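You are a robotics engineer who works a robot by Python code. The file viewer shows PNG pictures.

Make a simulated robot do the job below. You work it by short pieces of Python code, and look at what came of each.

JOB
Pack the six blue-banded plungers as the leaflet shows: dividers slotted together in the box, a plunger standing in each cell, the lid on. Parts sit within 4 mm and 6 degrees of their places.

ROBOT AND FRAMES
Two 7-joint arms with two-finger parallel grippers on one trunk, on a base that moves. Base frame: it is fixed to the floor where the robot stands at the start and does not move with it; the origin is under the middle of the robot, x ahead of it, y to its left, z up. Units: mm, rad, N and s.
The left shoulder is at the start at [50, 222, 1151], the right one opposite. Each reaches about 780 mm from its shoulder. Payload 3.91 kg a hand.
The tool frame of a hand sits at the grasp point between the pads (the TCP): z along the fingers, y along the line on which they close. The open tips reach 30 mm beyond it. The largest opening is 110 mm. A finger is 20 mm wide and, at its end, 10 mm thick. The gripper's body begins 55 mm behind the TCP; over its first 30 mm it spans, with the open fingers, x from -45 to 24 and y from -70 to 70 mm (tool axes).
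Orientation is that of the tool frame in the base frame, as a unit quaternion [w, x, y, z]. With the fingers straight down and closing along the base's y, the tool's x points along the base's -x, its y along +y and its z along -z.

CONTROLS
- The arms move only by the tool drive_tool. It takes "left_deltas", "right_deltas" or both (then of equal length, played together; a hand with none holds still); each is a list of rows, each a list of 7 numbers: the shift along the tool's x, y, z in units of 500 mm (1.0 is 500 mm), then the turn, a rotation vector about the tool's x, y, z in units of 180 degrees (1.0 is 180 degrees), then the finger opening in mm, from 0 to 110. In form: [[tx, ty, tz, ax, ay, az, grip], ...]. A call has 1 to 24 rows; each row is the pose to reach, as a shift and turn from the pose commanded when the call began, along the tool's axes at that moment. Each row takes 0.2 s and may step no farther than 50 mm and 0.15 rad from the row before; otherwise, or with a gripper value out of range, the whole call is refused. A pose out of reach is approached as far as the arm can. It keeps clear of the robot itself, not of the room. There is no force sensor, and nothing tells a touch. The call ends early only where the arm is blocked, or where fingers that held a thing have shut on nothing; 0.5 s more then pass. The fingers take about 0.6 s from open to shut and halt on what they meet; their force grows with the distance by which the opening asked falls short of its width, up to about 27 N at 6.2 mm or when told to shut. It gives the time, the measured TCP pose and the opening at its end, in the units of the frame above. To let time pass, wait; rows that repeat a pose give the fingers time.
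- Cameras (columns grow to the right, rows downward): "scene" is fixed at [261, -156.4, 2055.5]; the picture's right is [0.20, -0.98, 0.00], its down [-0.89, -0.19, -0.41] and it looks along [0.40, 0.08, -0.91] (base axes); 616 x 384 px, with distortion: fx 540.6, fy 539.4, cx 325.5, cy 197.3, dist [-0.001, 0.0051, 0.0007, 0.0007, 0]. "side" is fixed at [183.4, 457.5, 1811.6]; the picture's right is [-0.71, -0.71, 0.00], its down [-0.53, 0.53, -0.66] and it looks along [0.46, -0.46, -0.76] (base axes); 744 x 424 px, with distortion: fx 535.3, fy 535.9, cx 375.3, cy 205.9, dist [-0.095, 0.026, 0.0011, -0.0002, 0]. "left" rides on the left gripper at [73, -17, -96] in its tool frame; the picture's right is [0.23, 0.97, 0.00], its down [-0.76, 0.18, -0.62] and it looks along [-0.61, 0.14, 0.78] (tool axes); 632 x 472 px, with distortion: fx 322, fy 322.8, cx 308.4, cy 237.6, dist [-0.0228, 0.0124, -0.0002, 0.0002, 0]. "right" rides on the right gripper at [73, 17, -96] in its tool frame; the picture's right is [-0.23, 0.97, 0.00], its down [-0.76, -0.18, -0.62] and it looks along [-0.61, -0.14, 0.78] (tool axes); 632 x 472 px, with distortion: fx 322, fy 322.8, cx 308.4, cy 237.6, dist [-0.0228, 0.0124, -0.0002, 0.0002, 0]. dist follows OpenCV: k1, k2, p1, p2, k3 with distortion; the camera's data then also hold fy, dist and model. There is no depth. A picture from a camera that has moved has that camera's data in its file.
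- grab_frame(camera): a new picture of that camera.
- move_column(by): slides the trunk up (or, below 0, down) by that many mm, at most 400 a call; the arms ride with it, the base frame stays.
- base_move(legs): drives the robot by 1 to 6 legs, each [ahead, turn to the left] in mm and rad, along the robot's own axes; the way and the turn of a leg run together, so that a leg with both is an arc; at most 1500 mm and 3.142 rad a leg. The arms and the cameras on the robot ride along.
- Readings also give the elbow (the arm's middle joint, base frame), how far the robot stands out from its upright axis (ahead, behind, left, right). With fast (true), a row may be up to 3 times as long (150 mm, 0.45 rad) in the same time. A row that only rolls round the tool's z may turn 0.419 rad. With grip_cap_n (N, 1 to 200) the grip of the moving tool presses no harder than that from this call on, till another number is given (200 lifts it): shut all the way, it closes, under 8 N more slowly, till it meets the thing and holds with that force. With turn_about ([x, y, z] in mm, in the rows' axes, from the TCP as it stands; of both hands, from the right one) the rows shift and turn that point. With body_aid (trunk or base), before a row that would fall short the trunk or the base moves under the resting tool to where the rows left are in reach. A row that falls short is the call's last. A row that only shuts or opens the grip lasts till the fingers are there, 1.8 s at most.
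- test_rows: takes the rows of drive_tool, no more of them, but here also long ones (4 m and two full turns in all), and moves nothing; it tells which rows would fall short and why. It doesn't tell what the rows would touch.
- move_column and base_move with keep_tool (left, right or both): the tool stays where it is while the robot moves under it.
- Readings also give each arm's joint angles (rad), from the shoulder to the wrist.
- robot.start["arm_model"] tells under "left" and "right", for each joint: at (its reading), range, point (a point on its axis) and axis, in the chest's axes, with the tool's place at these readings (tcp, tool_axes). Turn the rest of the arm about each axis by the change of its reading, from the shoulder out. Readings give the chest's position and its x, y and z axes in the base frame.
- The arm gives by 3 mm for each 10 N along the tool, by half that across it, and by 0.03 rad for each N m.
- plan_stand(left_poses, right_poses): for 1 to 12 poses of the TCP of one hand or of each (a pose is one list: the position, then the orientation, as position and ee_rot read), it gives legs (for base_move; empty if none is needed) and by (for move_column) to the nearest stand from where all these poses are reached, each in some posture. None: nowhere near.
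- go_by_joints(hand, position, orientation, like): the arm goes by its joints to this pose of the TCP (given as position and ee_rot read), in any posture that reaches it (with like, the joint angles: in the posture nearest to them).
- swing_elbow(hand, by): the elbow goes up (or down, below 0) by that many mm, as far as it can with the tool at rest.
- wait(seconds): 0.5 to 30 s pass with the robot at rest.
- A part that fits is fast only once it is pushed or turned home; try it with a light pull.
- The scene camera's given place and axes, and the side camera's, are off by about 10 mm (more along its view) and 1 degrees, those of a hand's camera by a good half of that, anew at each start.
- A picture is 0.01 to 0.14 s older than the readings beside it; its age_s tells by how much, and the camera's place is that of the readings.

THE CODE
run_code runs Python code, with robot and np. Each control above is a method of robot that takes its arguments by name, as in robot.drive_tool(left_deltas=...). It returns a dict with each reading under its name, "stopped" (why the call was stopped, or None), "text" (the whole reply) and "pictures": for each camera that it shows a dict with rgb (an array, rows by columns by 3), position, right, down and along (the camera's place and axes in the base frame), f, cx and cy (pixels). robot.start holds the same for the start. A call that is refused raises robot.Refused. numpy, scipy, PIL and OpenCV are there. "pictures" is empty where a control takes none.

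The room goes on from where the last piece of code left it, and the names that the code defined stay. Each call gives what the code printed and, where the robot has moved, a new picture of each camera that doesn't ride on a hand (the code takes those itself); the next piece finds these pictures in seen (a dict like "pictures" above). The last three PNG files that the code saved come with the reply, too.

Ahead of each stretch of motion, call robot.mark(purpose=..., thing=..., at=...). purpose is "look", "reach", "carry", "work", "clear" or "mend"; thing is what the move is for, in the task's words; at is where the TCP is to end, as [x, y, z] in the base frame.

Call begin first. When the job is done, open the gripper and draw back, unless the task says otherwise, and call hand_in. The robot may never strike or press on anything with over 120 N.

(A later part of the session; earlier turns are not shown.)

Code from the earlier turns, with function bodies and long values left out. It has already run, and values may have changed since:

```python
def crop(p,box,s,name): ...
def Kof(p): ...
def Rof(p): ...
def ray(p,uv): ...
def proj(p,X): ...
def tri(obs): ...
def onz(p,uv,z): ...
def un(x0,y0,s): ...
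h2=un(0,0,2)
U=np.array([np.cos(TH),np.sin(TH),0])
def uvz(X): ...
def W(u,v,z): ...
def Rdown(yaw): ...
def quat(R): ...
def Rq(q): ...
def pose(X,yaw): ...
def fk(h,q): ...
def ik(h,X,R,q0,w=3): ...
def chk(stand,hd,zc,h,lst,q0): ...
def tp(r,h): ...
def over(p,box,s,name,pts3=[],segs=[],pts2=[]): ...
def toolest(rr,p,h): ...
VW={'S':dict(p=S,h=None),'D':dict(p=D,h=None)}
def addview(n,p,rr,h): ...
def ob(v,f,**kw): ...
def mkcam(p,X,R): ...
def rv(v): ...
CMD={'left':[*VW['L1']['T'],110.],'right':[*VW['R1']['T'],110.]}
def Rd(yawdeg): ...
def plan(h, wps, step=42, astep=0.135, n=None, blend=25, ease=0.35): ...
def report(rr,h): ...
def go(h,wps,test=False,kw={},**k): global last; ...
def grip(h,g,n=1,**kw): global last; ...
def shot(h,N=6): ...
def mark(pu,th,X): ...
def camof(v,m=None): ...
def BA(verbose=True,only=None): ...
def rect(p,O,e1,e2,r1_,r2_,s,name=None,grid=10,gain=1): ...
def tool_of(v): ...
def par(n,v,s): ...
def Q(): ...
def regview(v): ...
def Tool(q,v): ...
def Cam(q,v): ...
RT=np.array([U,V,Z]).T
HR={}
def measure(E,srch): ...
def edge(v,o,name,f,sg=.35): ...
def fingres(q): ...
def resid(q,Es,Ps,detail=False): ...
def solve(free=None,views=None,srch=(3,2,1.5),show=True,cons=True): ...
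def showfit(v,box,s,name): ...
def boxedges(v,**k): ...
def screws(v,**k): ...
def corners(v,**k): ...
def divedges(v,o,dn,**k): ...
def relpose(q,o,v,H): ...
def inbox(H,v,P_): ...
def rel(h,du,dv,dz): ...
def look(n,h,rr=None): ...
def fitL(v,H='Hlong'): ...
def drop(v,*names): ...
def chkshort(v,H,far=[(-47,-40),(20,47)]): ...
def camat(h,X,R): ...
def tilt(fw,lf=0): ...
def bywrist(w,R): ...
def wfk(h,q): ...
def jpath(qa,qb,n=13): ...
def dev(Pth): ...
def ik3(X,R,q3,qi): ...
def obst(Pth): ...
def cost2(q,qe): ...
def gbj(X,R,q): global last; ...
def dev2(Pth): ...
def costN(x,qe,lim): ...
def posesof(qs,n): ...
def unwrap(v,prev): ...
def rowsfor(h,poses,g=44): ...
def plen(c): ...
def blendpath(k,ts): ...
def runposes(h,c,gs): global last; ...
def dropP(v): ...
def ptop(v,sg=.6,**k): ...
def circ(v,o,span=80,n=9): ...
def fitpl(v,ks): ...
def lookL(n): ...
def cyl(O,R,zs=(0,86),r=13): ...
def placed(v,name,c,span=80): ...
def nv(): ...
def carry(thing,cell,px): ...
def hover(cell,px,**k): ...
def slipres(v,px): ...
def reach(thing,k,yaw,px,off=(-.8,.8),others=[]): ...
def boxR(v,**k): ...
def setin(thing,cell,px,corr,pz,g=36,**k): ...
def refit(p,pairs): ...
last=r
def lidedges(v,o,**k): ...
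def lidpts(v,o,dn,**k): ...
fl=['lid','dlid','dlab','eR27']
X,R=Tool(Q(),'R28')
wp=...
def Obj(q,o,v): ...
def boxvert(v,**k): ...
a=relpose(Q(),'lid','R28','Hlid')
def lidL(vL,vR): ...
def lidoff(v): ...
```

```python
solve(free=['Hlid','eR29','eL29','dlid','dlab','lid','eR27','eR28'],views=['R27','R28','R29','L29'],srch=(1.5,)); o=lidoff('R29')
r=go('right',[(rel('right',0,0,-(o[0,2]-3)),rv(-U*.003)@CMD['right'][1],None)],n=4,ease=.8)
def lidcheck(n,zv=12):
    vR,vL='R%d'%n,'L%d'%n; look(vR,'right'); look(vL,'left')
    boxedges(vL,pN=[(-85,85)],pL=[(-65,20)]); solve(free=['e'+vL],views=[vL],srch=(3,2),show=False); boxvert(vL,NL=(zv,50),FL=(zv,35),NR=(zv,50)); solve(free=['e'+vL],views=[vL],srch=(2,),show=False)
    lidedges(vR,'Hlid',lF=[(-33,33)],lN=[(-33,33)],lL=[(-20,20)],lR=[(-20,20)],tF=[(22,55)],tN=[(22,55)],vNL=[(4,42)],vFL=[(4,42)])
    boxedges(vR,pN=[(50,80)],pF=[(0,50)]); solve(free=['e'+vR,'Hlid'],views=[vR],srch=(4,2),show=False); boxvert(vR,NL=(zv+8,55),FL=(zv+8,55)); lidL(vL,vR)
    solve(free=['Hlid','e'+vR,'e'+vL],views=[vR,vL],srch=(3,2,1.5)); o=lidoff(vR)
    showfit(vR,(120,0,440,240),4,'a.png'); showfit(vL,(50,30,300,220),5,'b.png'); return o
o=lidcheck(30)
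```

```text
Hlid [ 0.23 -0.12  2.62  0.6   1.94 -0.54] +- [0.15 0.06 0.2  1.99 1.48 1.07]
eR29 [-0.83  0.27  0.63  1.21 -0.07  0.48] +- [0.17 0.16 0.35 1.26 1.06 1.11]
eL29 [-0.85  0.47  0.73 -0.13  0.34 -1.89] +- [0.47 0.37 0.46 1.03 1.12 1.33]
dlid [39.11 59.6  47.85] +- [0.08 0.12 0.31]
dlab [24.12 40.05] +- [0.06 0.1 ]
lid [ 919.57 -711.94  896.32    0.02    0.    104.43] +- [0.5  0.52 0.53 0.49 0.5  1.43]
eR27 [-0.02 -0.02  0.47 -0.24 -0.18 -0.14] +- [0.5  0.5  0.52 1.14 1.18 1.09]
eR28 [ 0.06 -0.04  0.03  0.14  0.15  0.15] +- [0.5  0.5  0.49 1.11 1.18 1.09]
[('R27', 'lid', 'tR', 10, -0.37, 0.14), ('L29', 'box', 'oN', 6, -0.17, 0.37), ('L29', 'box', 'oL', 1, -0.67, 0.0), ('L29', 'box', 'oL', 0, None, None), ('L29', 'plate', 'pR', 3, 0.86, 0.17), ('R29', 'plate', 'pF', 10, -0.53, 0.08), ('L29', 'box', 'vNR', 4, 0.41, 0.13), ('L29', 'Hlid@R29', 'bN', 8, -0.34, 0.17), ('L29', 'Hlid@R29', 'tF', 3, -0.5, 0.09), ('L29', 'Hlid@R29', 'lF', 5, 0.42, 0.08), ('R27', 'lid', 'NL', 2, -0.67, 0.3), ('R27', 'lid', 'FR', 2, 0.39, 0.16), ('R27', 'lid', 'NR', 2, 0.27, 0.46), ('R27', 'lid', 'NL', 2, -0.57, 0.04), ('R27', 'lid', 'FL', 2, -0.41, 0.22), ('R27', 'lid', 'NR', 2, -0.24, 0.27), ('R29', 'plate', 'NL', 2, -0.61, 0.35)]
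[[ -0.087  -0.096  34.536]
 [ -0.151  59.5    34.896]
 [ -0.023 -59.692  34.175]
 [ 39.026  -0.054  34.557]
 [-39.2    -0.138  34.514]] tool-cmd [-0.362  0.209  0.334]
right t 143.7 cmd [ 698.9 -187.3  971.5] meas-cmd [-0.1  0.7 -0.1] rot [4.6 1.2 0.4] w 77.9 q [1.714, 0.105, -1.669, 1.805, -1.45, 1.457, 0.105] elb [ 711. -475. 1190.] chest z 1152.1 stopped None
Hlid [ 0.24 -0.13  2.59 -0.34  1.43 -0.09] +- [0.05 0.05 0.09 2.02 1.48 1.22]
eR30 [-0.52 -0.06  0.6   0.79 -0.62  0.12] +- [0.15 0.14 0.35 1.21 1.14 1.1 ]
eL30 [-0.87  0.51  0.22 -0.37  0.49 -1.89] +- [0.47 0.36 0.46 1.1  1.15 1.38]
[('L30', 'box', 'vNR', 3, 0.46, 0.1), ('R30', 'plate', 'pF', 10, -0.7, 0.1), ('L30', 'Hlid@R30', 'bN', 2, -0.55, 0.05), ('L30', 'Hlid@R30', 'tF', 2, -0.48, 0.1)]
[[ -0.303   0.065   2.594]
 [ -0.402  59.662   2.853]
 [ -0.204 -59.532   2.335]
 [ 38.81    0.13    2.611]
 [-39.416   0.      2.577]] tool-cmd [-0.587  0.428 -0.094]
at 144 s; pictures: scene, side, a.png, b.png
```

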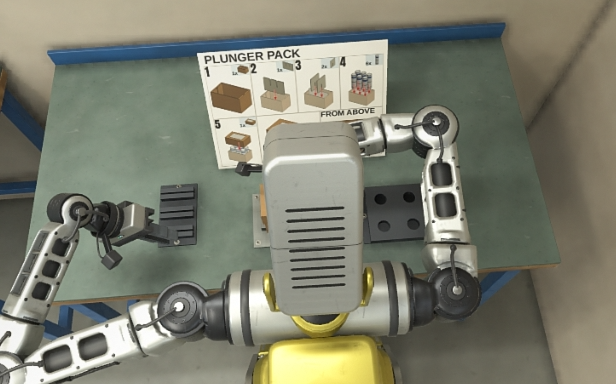

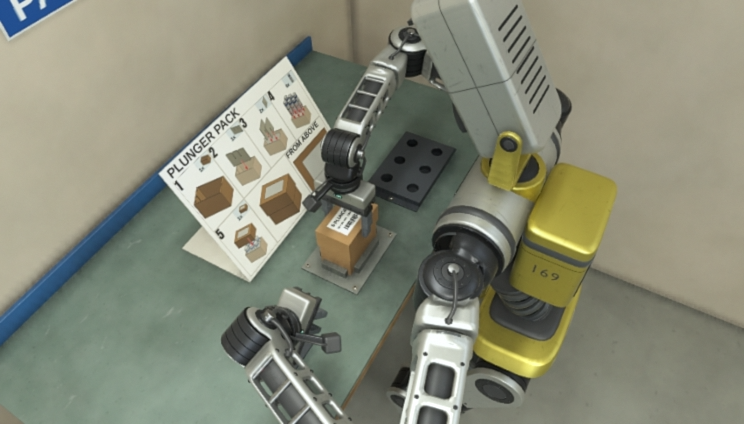

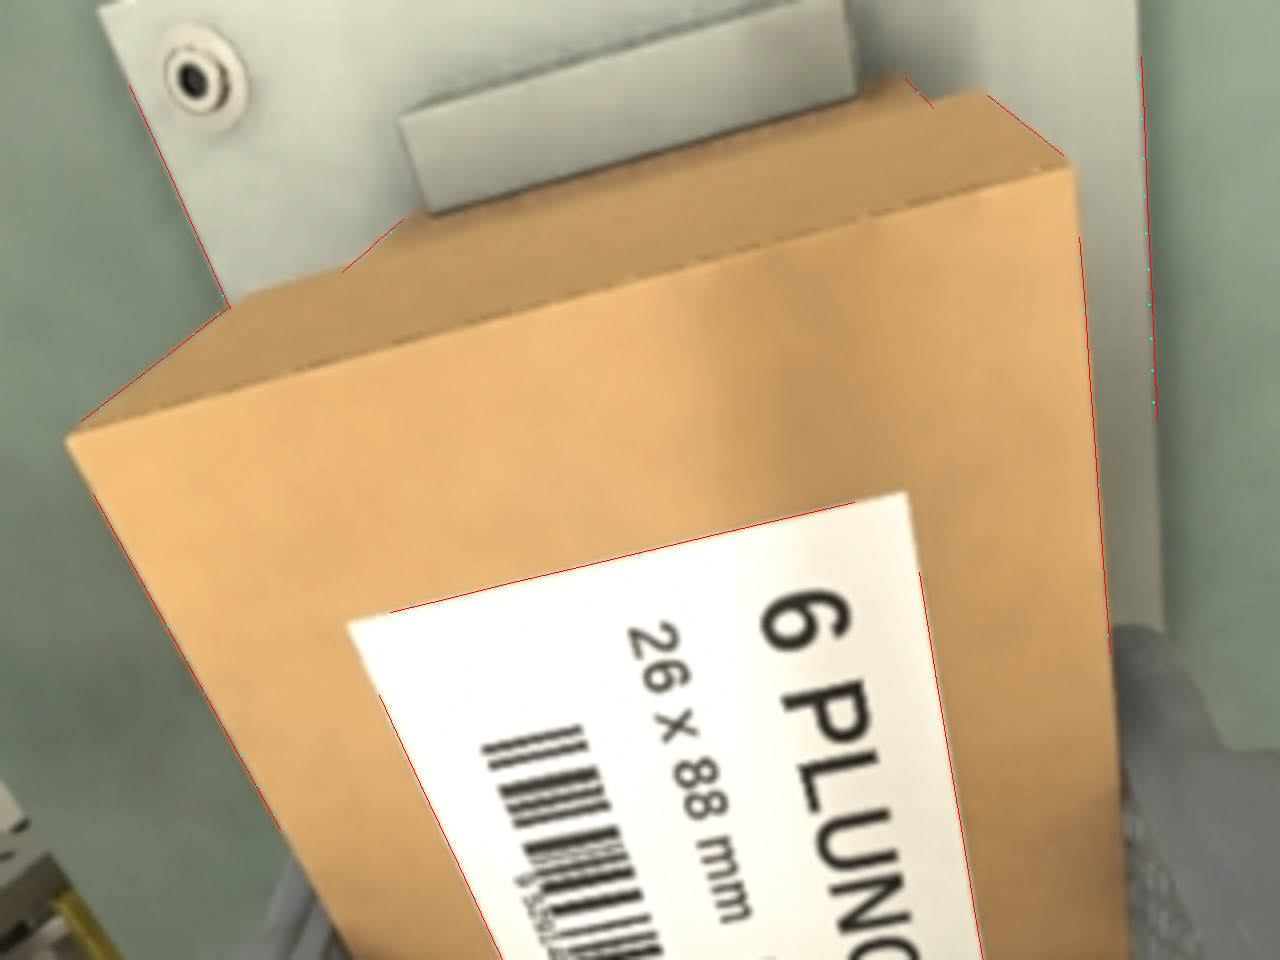

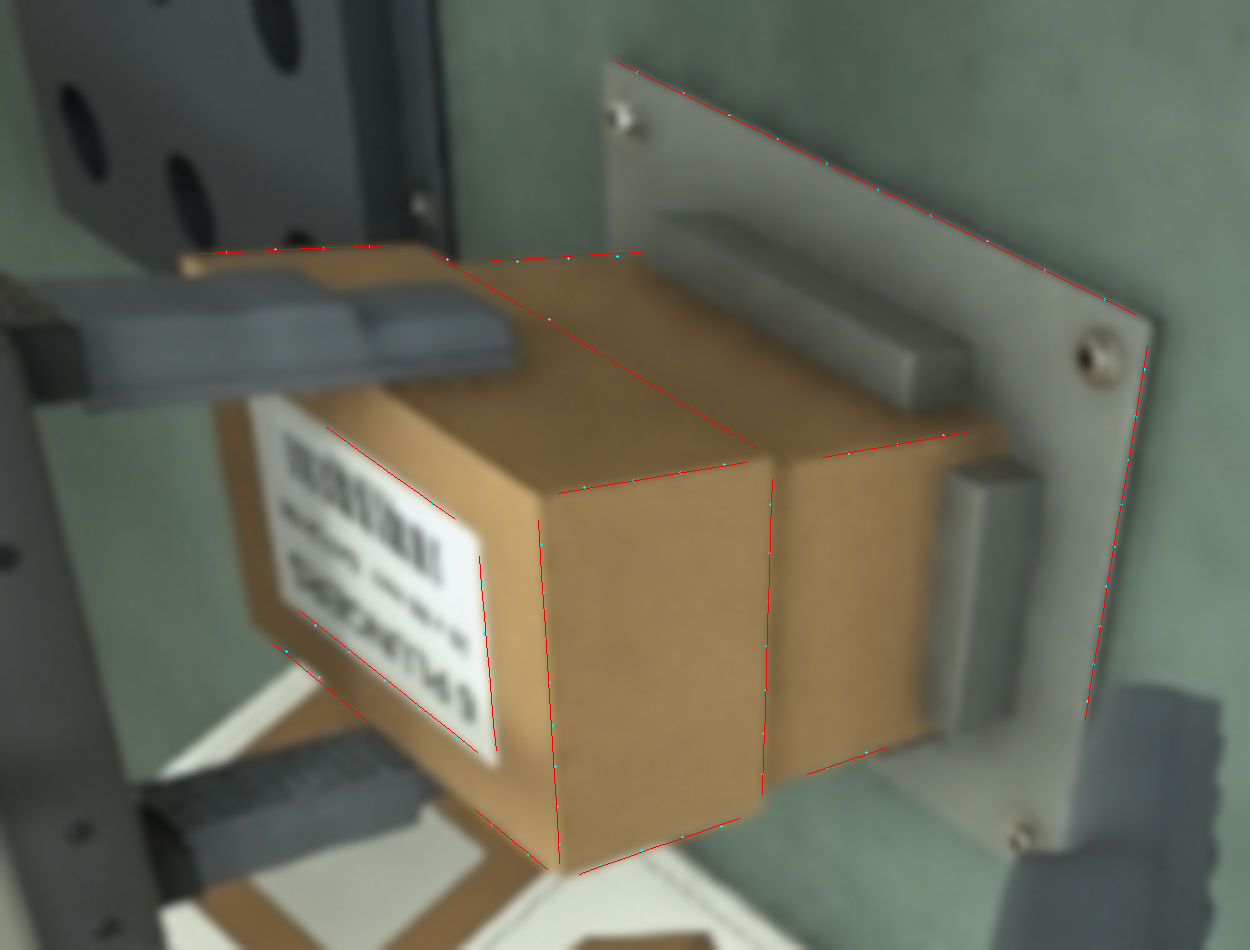

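```python
r=go('right',[(rel('right',.25,0,-2),None,None),(rel('right',.25,0,-10),None,None)],n=3,ease=.3)
o=lidcheck(31,zv=20)
```

```text
right t 144.6 cmd [ 699.2 -187.3  961.5] meas-cmd [1.6 1.6 0.2] rot [4.6 1.2 0.4] w 77.9 q [1.696, 0.101, -1.686, 1.799, -1.471, 1.442, 0.105] elb [ 709. -473. 1185.] chest z 1152.0 stopped None
Hlid [ 0.23 -0.12  2.61  0.38  1.64 -0.19] +- [0.05 0.05 0.09 2.07 1.48 1.22]
eR31 [-0.63 -0.68  0.44  0.36  0.53  0.5 ] +- [0.21 0.21 0.34 1.14 1.15 1.15]
eL31 [-0.92  0.39  0.36 -0.29 -0.07 -1.53] +- [0.47 0.38 0.48 1.1  1.12 1.34]
[('L31', 'box', 'vNR', 2, 0.54, 0.15), ('R31', 'plate', 'pN', 8, 0.36, 0.1), ('R31', 'plate', 'pF', 10, -0.36, 0.08), ('R31', 'box', 'vNL', 2, -0.21, 1.12), ('L31', 'Hlid@R31', 'bN', 2, -0.78, 0.4), ('L31', 'Hlid@R31', 'tF', 3, -0.5, 0.08), ('L31', 'Hlid@R31', 'tF', 2, -0.59, 0.1), ('L31', 'Hlid@R31', 'lF', 5, 0.51, 0.04)]
[[  1.054   0.383  -7.616]
 [  0.968  59.98   -7.314]
 [  1.14  -59.214  -7.918]
 [ 40.167   0.44   -7.653]
 [-38.059   0.326  -7.58 ]] tool-cmd [ 0.565  0.706 -0.288]
at 145 s; pictures: scene, side, a.png, b.png
```

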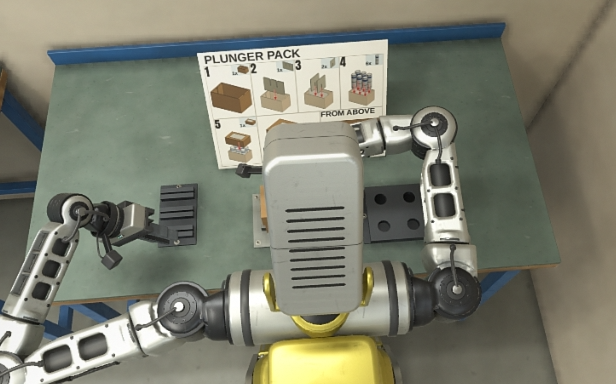

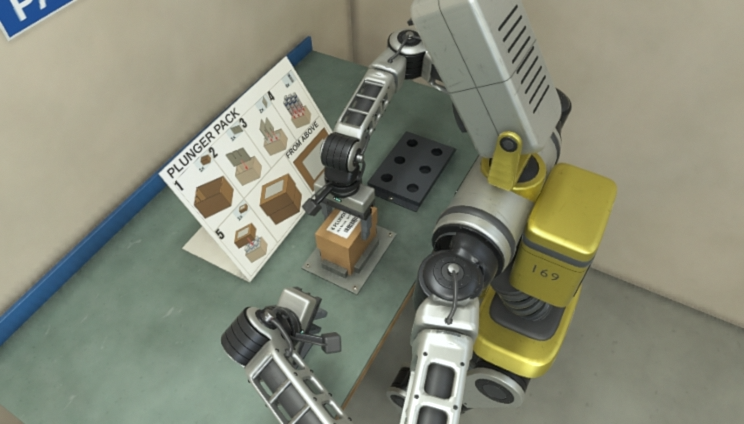

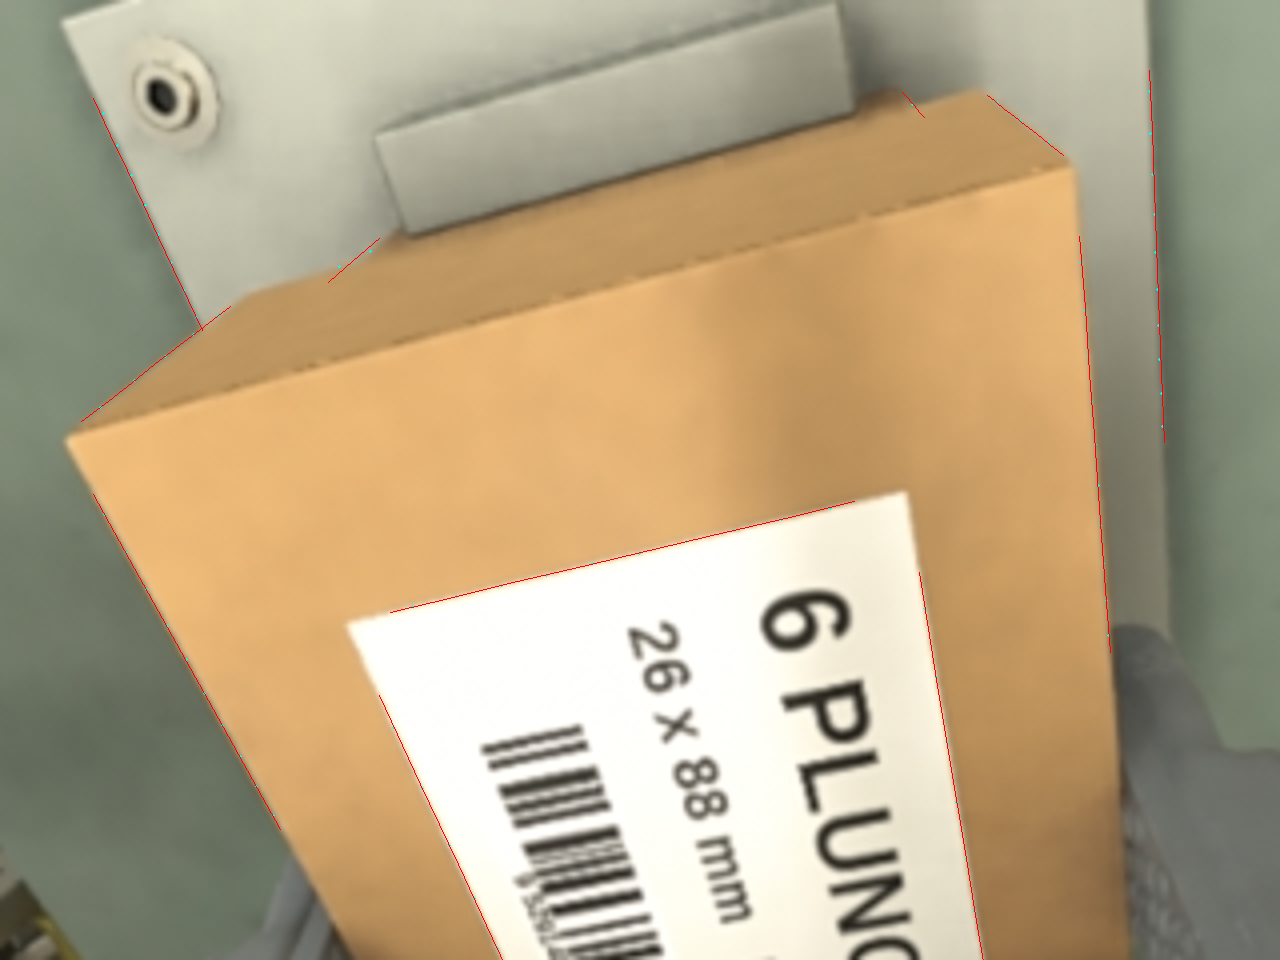

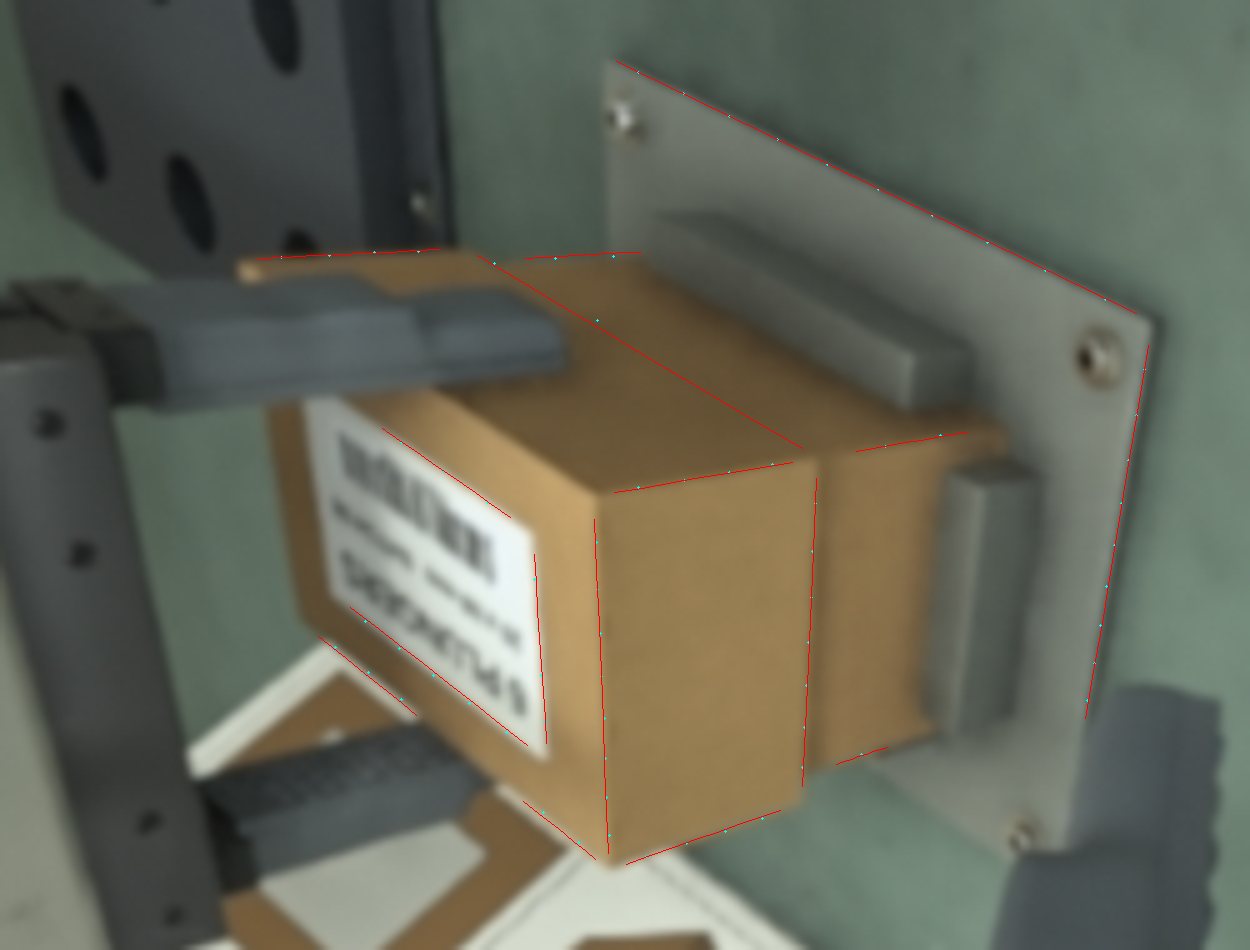

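```python
mark('work','lid',W(698.6,-186.9,951))
r=go('right',[(rel('right',-.3,0,-15),None,None)],n=4,ease=.6)
o=lidcheck(32,zv=30); print('lid top',uvz(Obj(Q(),'Hlid','R32')[0]))
```

```text
right t 145.7 cmd [ 698.8 -187.3  946.5] meas-cmd [1.  0.4 3.2] rot [-1.4 -0.8 -0.8] w 77.9 q [1.677, 0.098, -1.707, 1.801, -1.494, 1.428, 0.11] elb [ 712. -471. 1178.] chest z 1149.3 stopped None
Hlid [ 0.24 -0.11  2.59 -0.14  1.41 -0.28] +- [0.05 0.05 0.09 2.08 1.49 1.21]
eR32 [-1.45  0.41  0.77  0.24  0.42  0.15] +- [0.15 0.14 0.33 1.13 1.15 1.1 ]
eL32 [-0.68  0.05  0.39 -0.22 -0.28 -0.98] +- [0.43 0.36 0.47 1.1  1.14 1.18]
[('L32', 'box', 'vNR', 1, 0.83, 0.0), ('R32', 'plate', 'pF', 10, -0.6, 0.13), ('L32', 'Hlid@R32', 'tF', 3, -0.46, 0.0)]
[[ -0.224  -0.202 -18.482]
 [ -0.303  59.395 -18.568]
 [ -0.145 -59.799 -18.396]
 [ 38.889  -0.15  -18.455]
 [-39.337  -0.253 -18.509]] tool-cmd [-0.514  0.437  3.833]
lid top [ 698.224 -186.631  947.702]
at 146 s; pictures: scene, side, a.png, b.png
```

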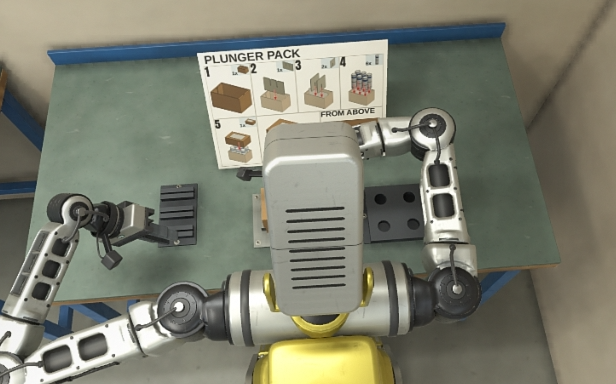

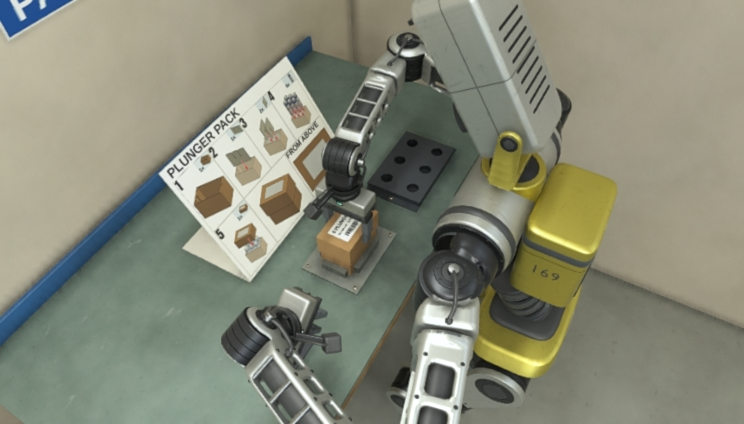

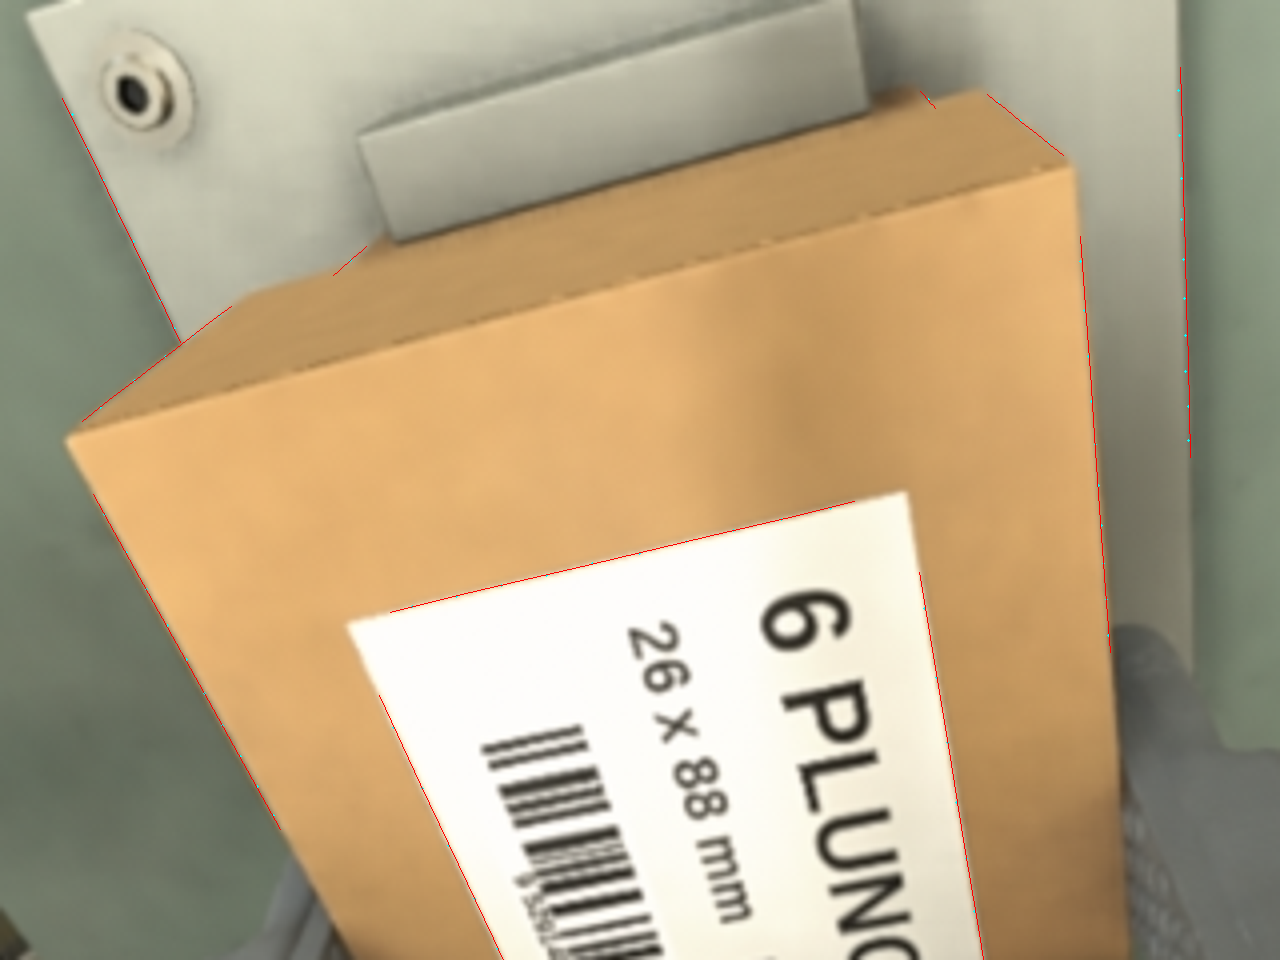

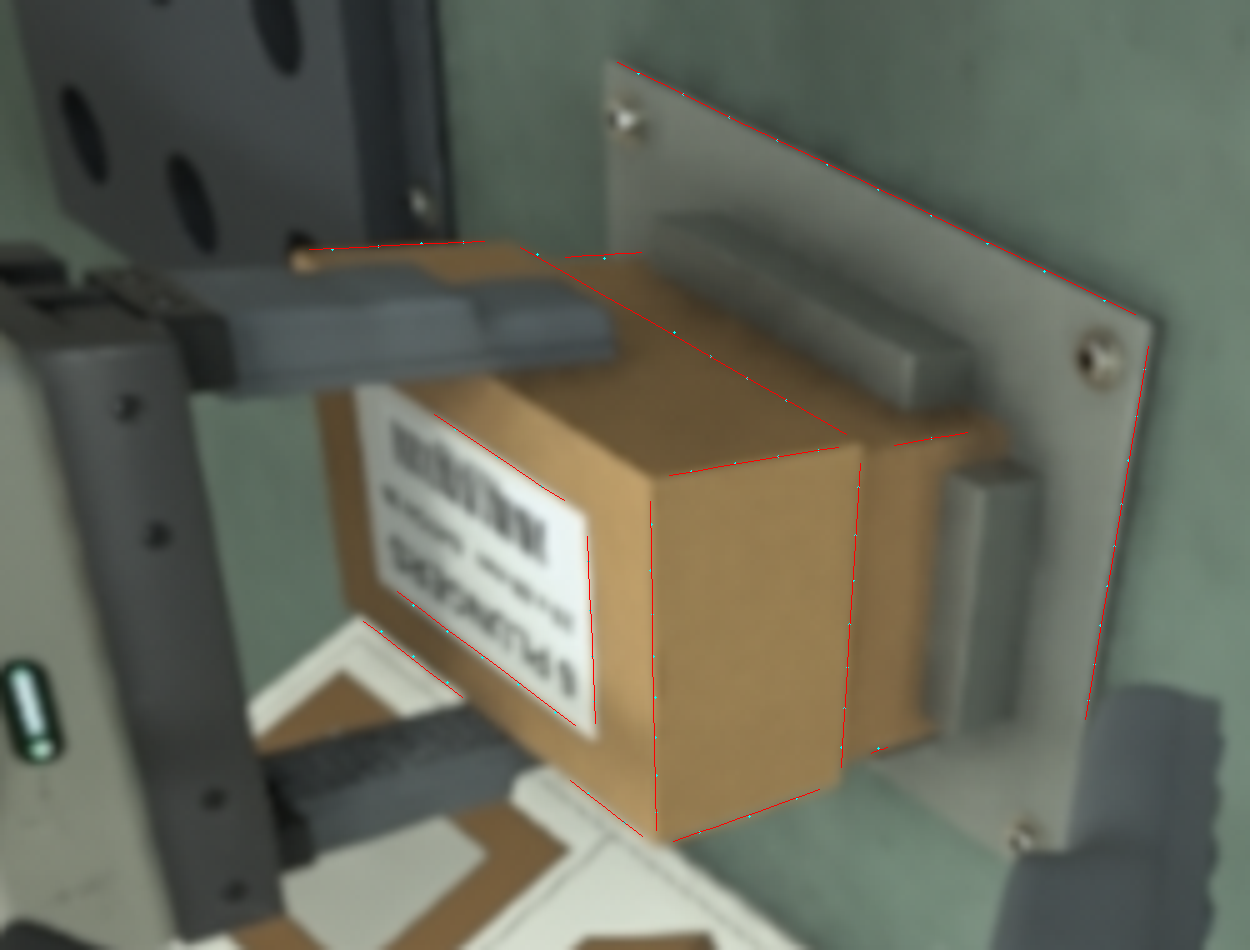

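```python
XE=W(660,-370,1075)
mark('clear','lid',XE)
grip('right',104)
r=go('right',[(rel('right',0,0,95),None,None),(XE,None,110)],blend=35,step=38)
look('L33','left'); vL='L33'
boxedges(vL,pN=[(-85,85)],pL=[(-65,20)]); solve(free=['e'+vL],views=[vL],srch=(3,2),show=False); boxvert(vL,NL=(30,50),FL=(28,36),NR=(30,50)); solve(free=['e'+vL],views=[vL],srch=(2,),show=False)
par('lidF',[698.4,-186.5,947.7,0,0,0],[2,2,2,.03,.03,.03])
lidedges(vL,'lidF',bL=[(-35,35)],tN=[(-55,55)],tF=[(-50,55)],tR=[(-35,35)],tL=[(-35,35)],vFL=[(4,42)],vNL=[(4,42)],vNR=[(4,42)],lL=[(-20,20)],lF=[(-33,33)],lN=[(-33,33)],lR=[(-20,20)])
solve(free=['lidF'],views=[vL],srch=(3,1.5)); print(Q()['box'])
showfit(vL,(50,30,300,220),5,'b.png')
```

```text
right t 146.4 cmd [ 698.8 -187.3  946.5] meas-cmd [-0.8  1.   0.6] rot [-1.   2.  -0.8] w 103.8 q [1.674, 0.096, -1.712, 1.801, -1.499, 1.424, 0.112] elb [ 712. -472. 1176.] chest z 1149.1 stopped None
right t 149.0 cmd [ 660. -370. 1075.] meas-cmd [-1.1 -0.6 -0.6] rot [-3.  -2.  -0.8] w 109.7 q [1.901, 0.768, -1.459, 2.269, -1.169, 1.677, -0.045] elb [ 624. -652. 1228.] chest z 1148.9 stopped None
lidF [ 697.8  -186.86  947.44   -1.31   -0.46    1.1 ] +- [0.31 0.6  0.35 2.34 3.51 2.22]
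[('L33', 'box', 'vNL', 1, -0.4, 0.0), ('L33', 'box', 'vFL', 1, 1.1, 0.0)]
[ 698.455 -186.516  918.331   -0.001    0.001   -0.001]
at 149 s; pictures: scene, side, b.png
```

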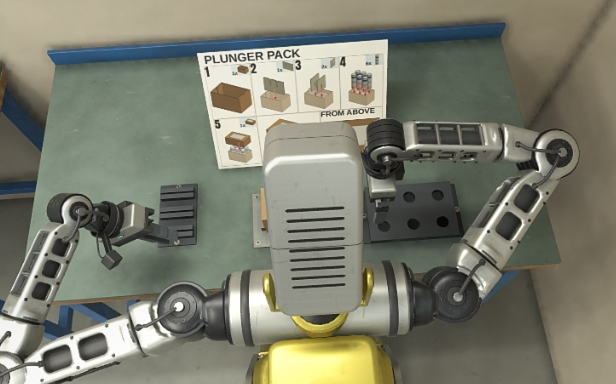

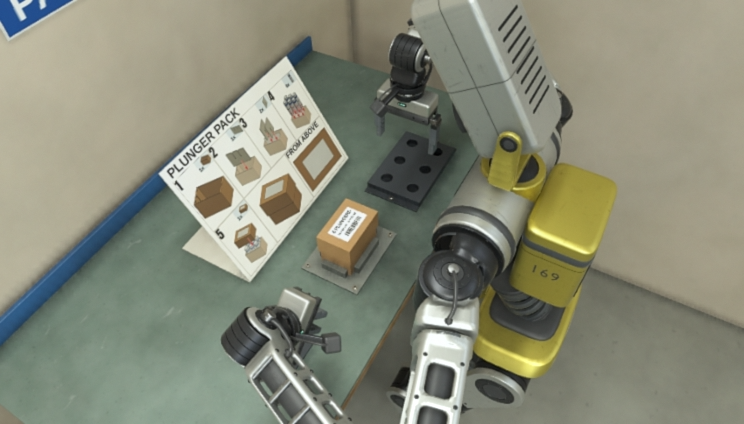

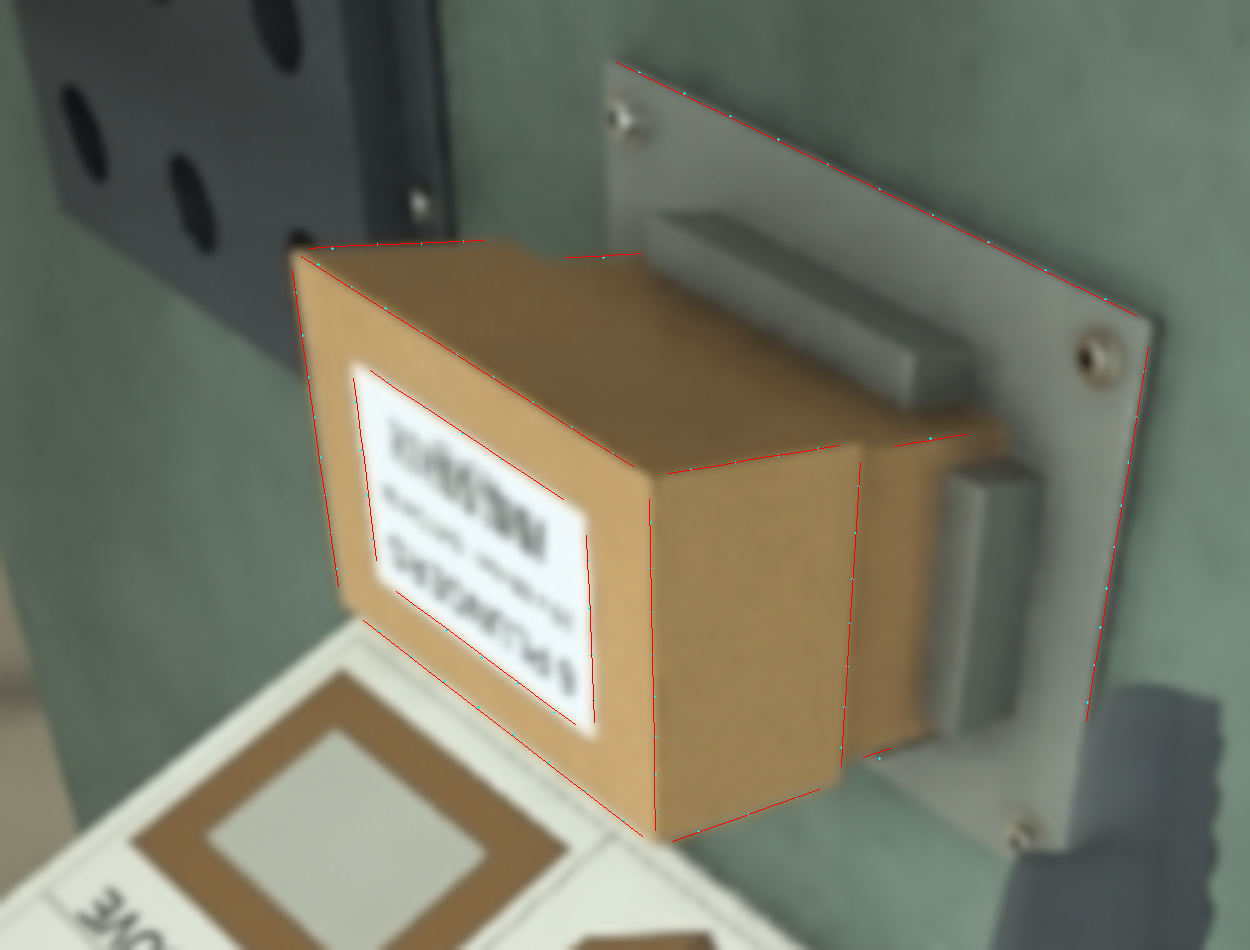

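```python
CMD['left'][:2]=list(tp(last,'left'))
mark('clear','packed box',CMD['left'][0])
r=grip('left',110)
```

```text
left t 149.7 cmd [ 609.3   71.7 1029.4] meas-cmd [-0.  -0.1  0. ] rot [0. 0. 0.] w 110.0 q [1.642, 1.934, -1.51, 2.283, -0.888, 1.443, -2.787] elb [ 336.  271. 1147.] chest z 1148.9 stopped None
at 150 s; pictures: scene, side
```

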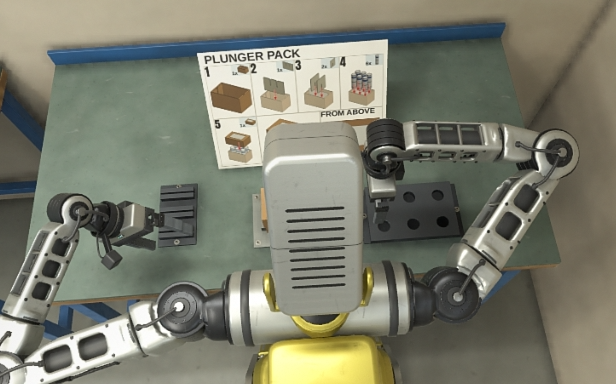

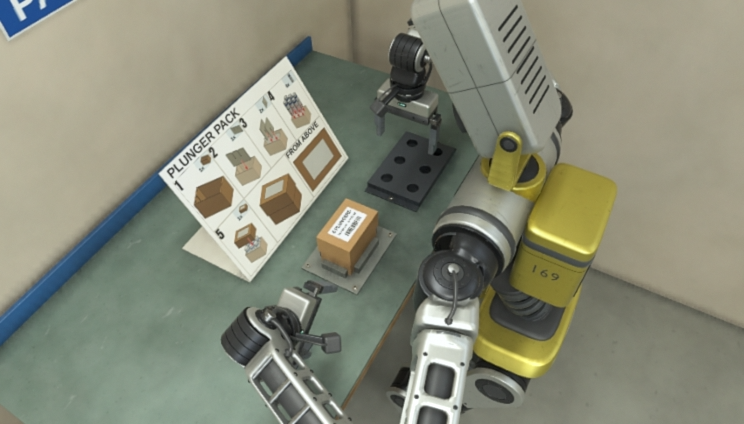

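Request:
hand_in()

```text
Handed in.
```

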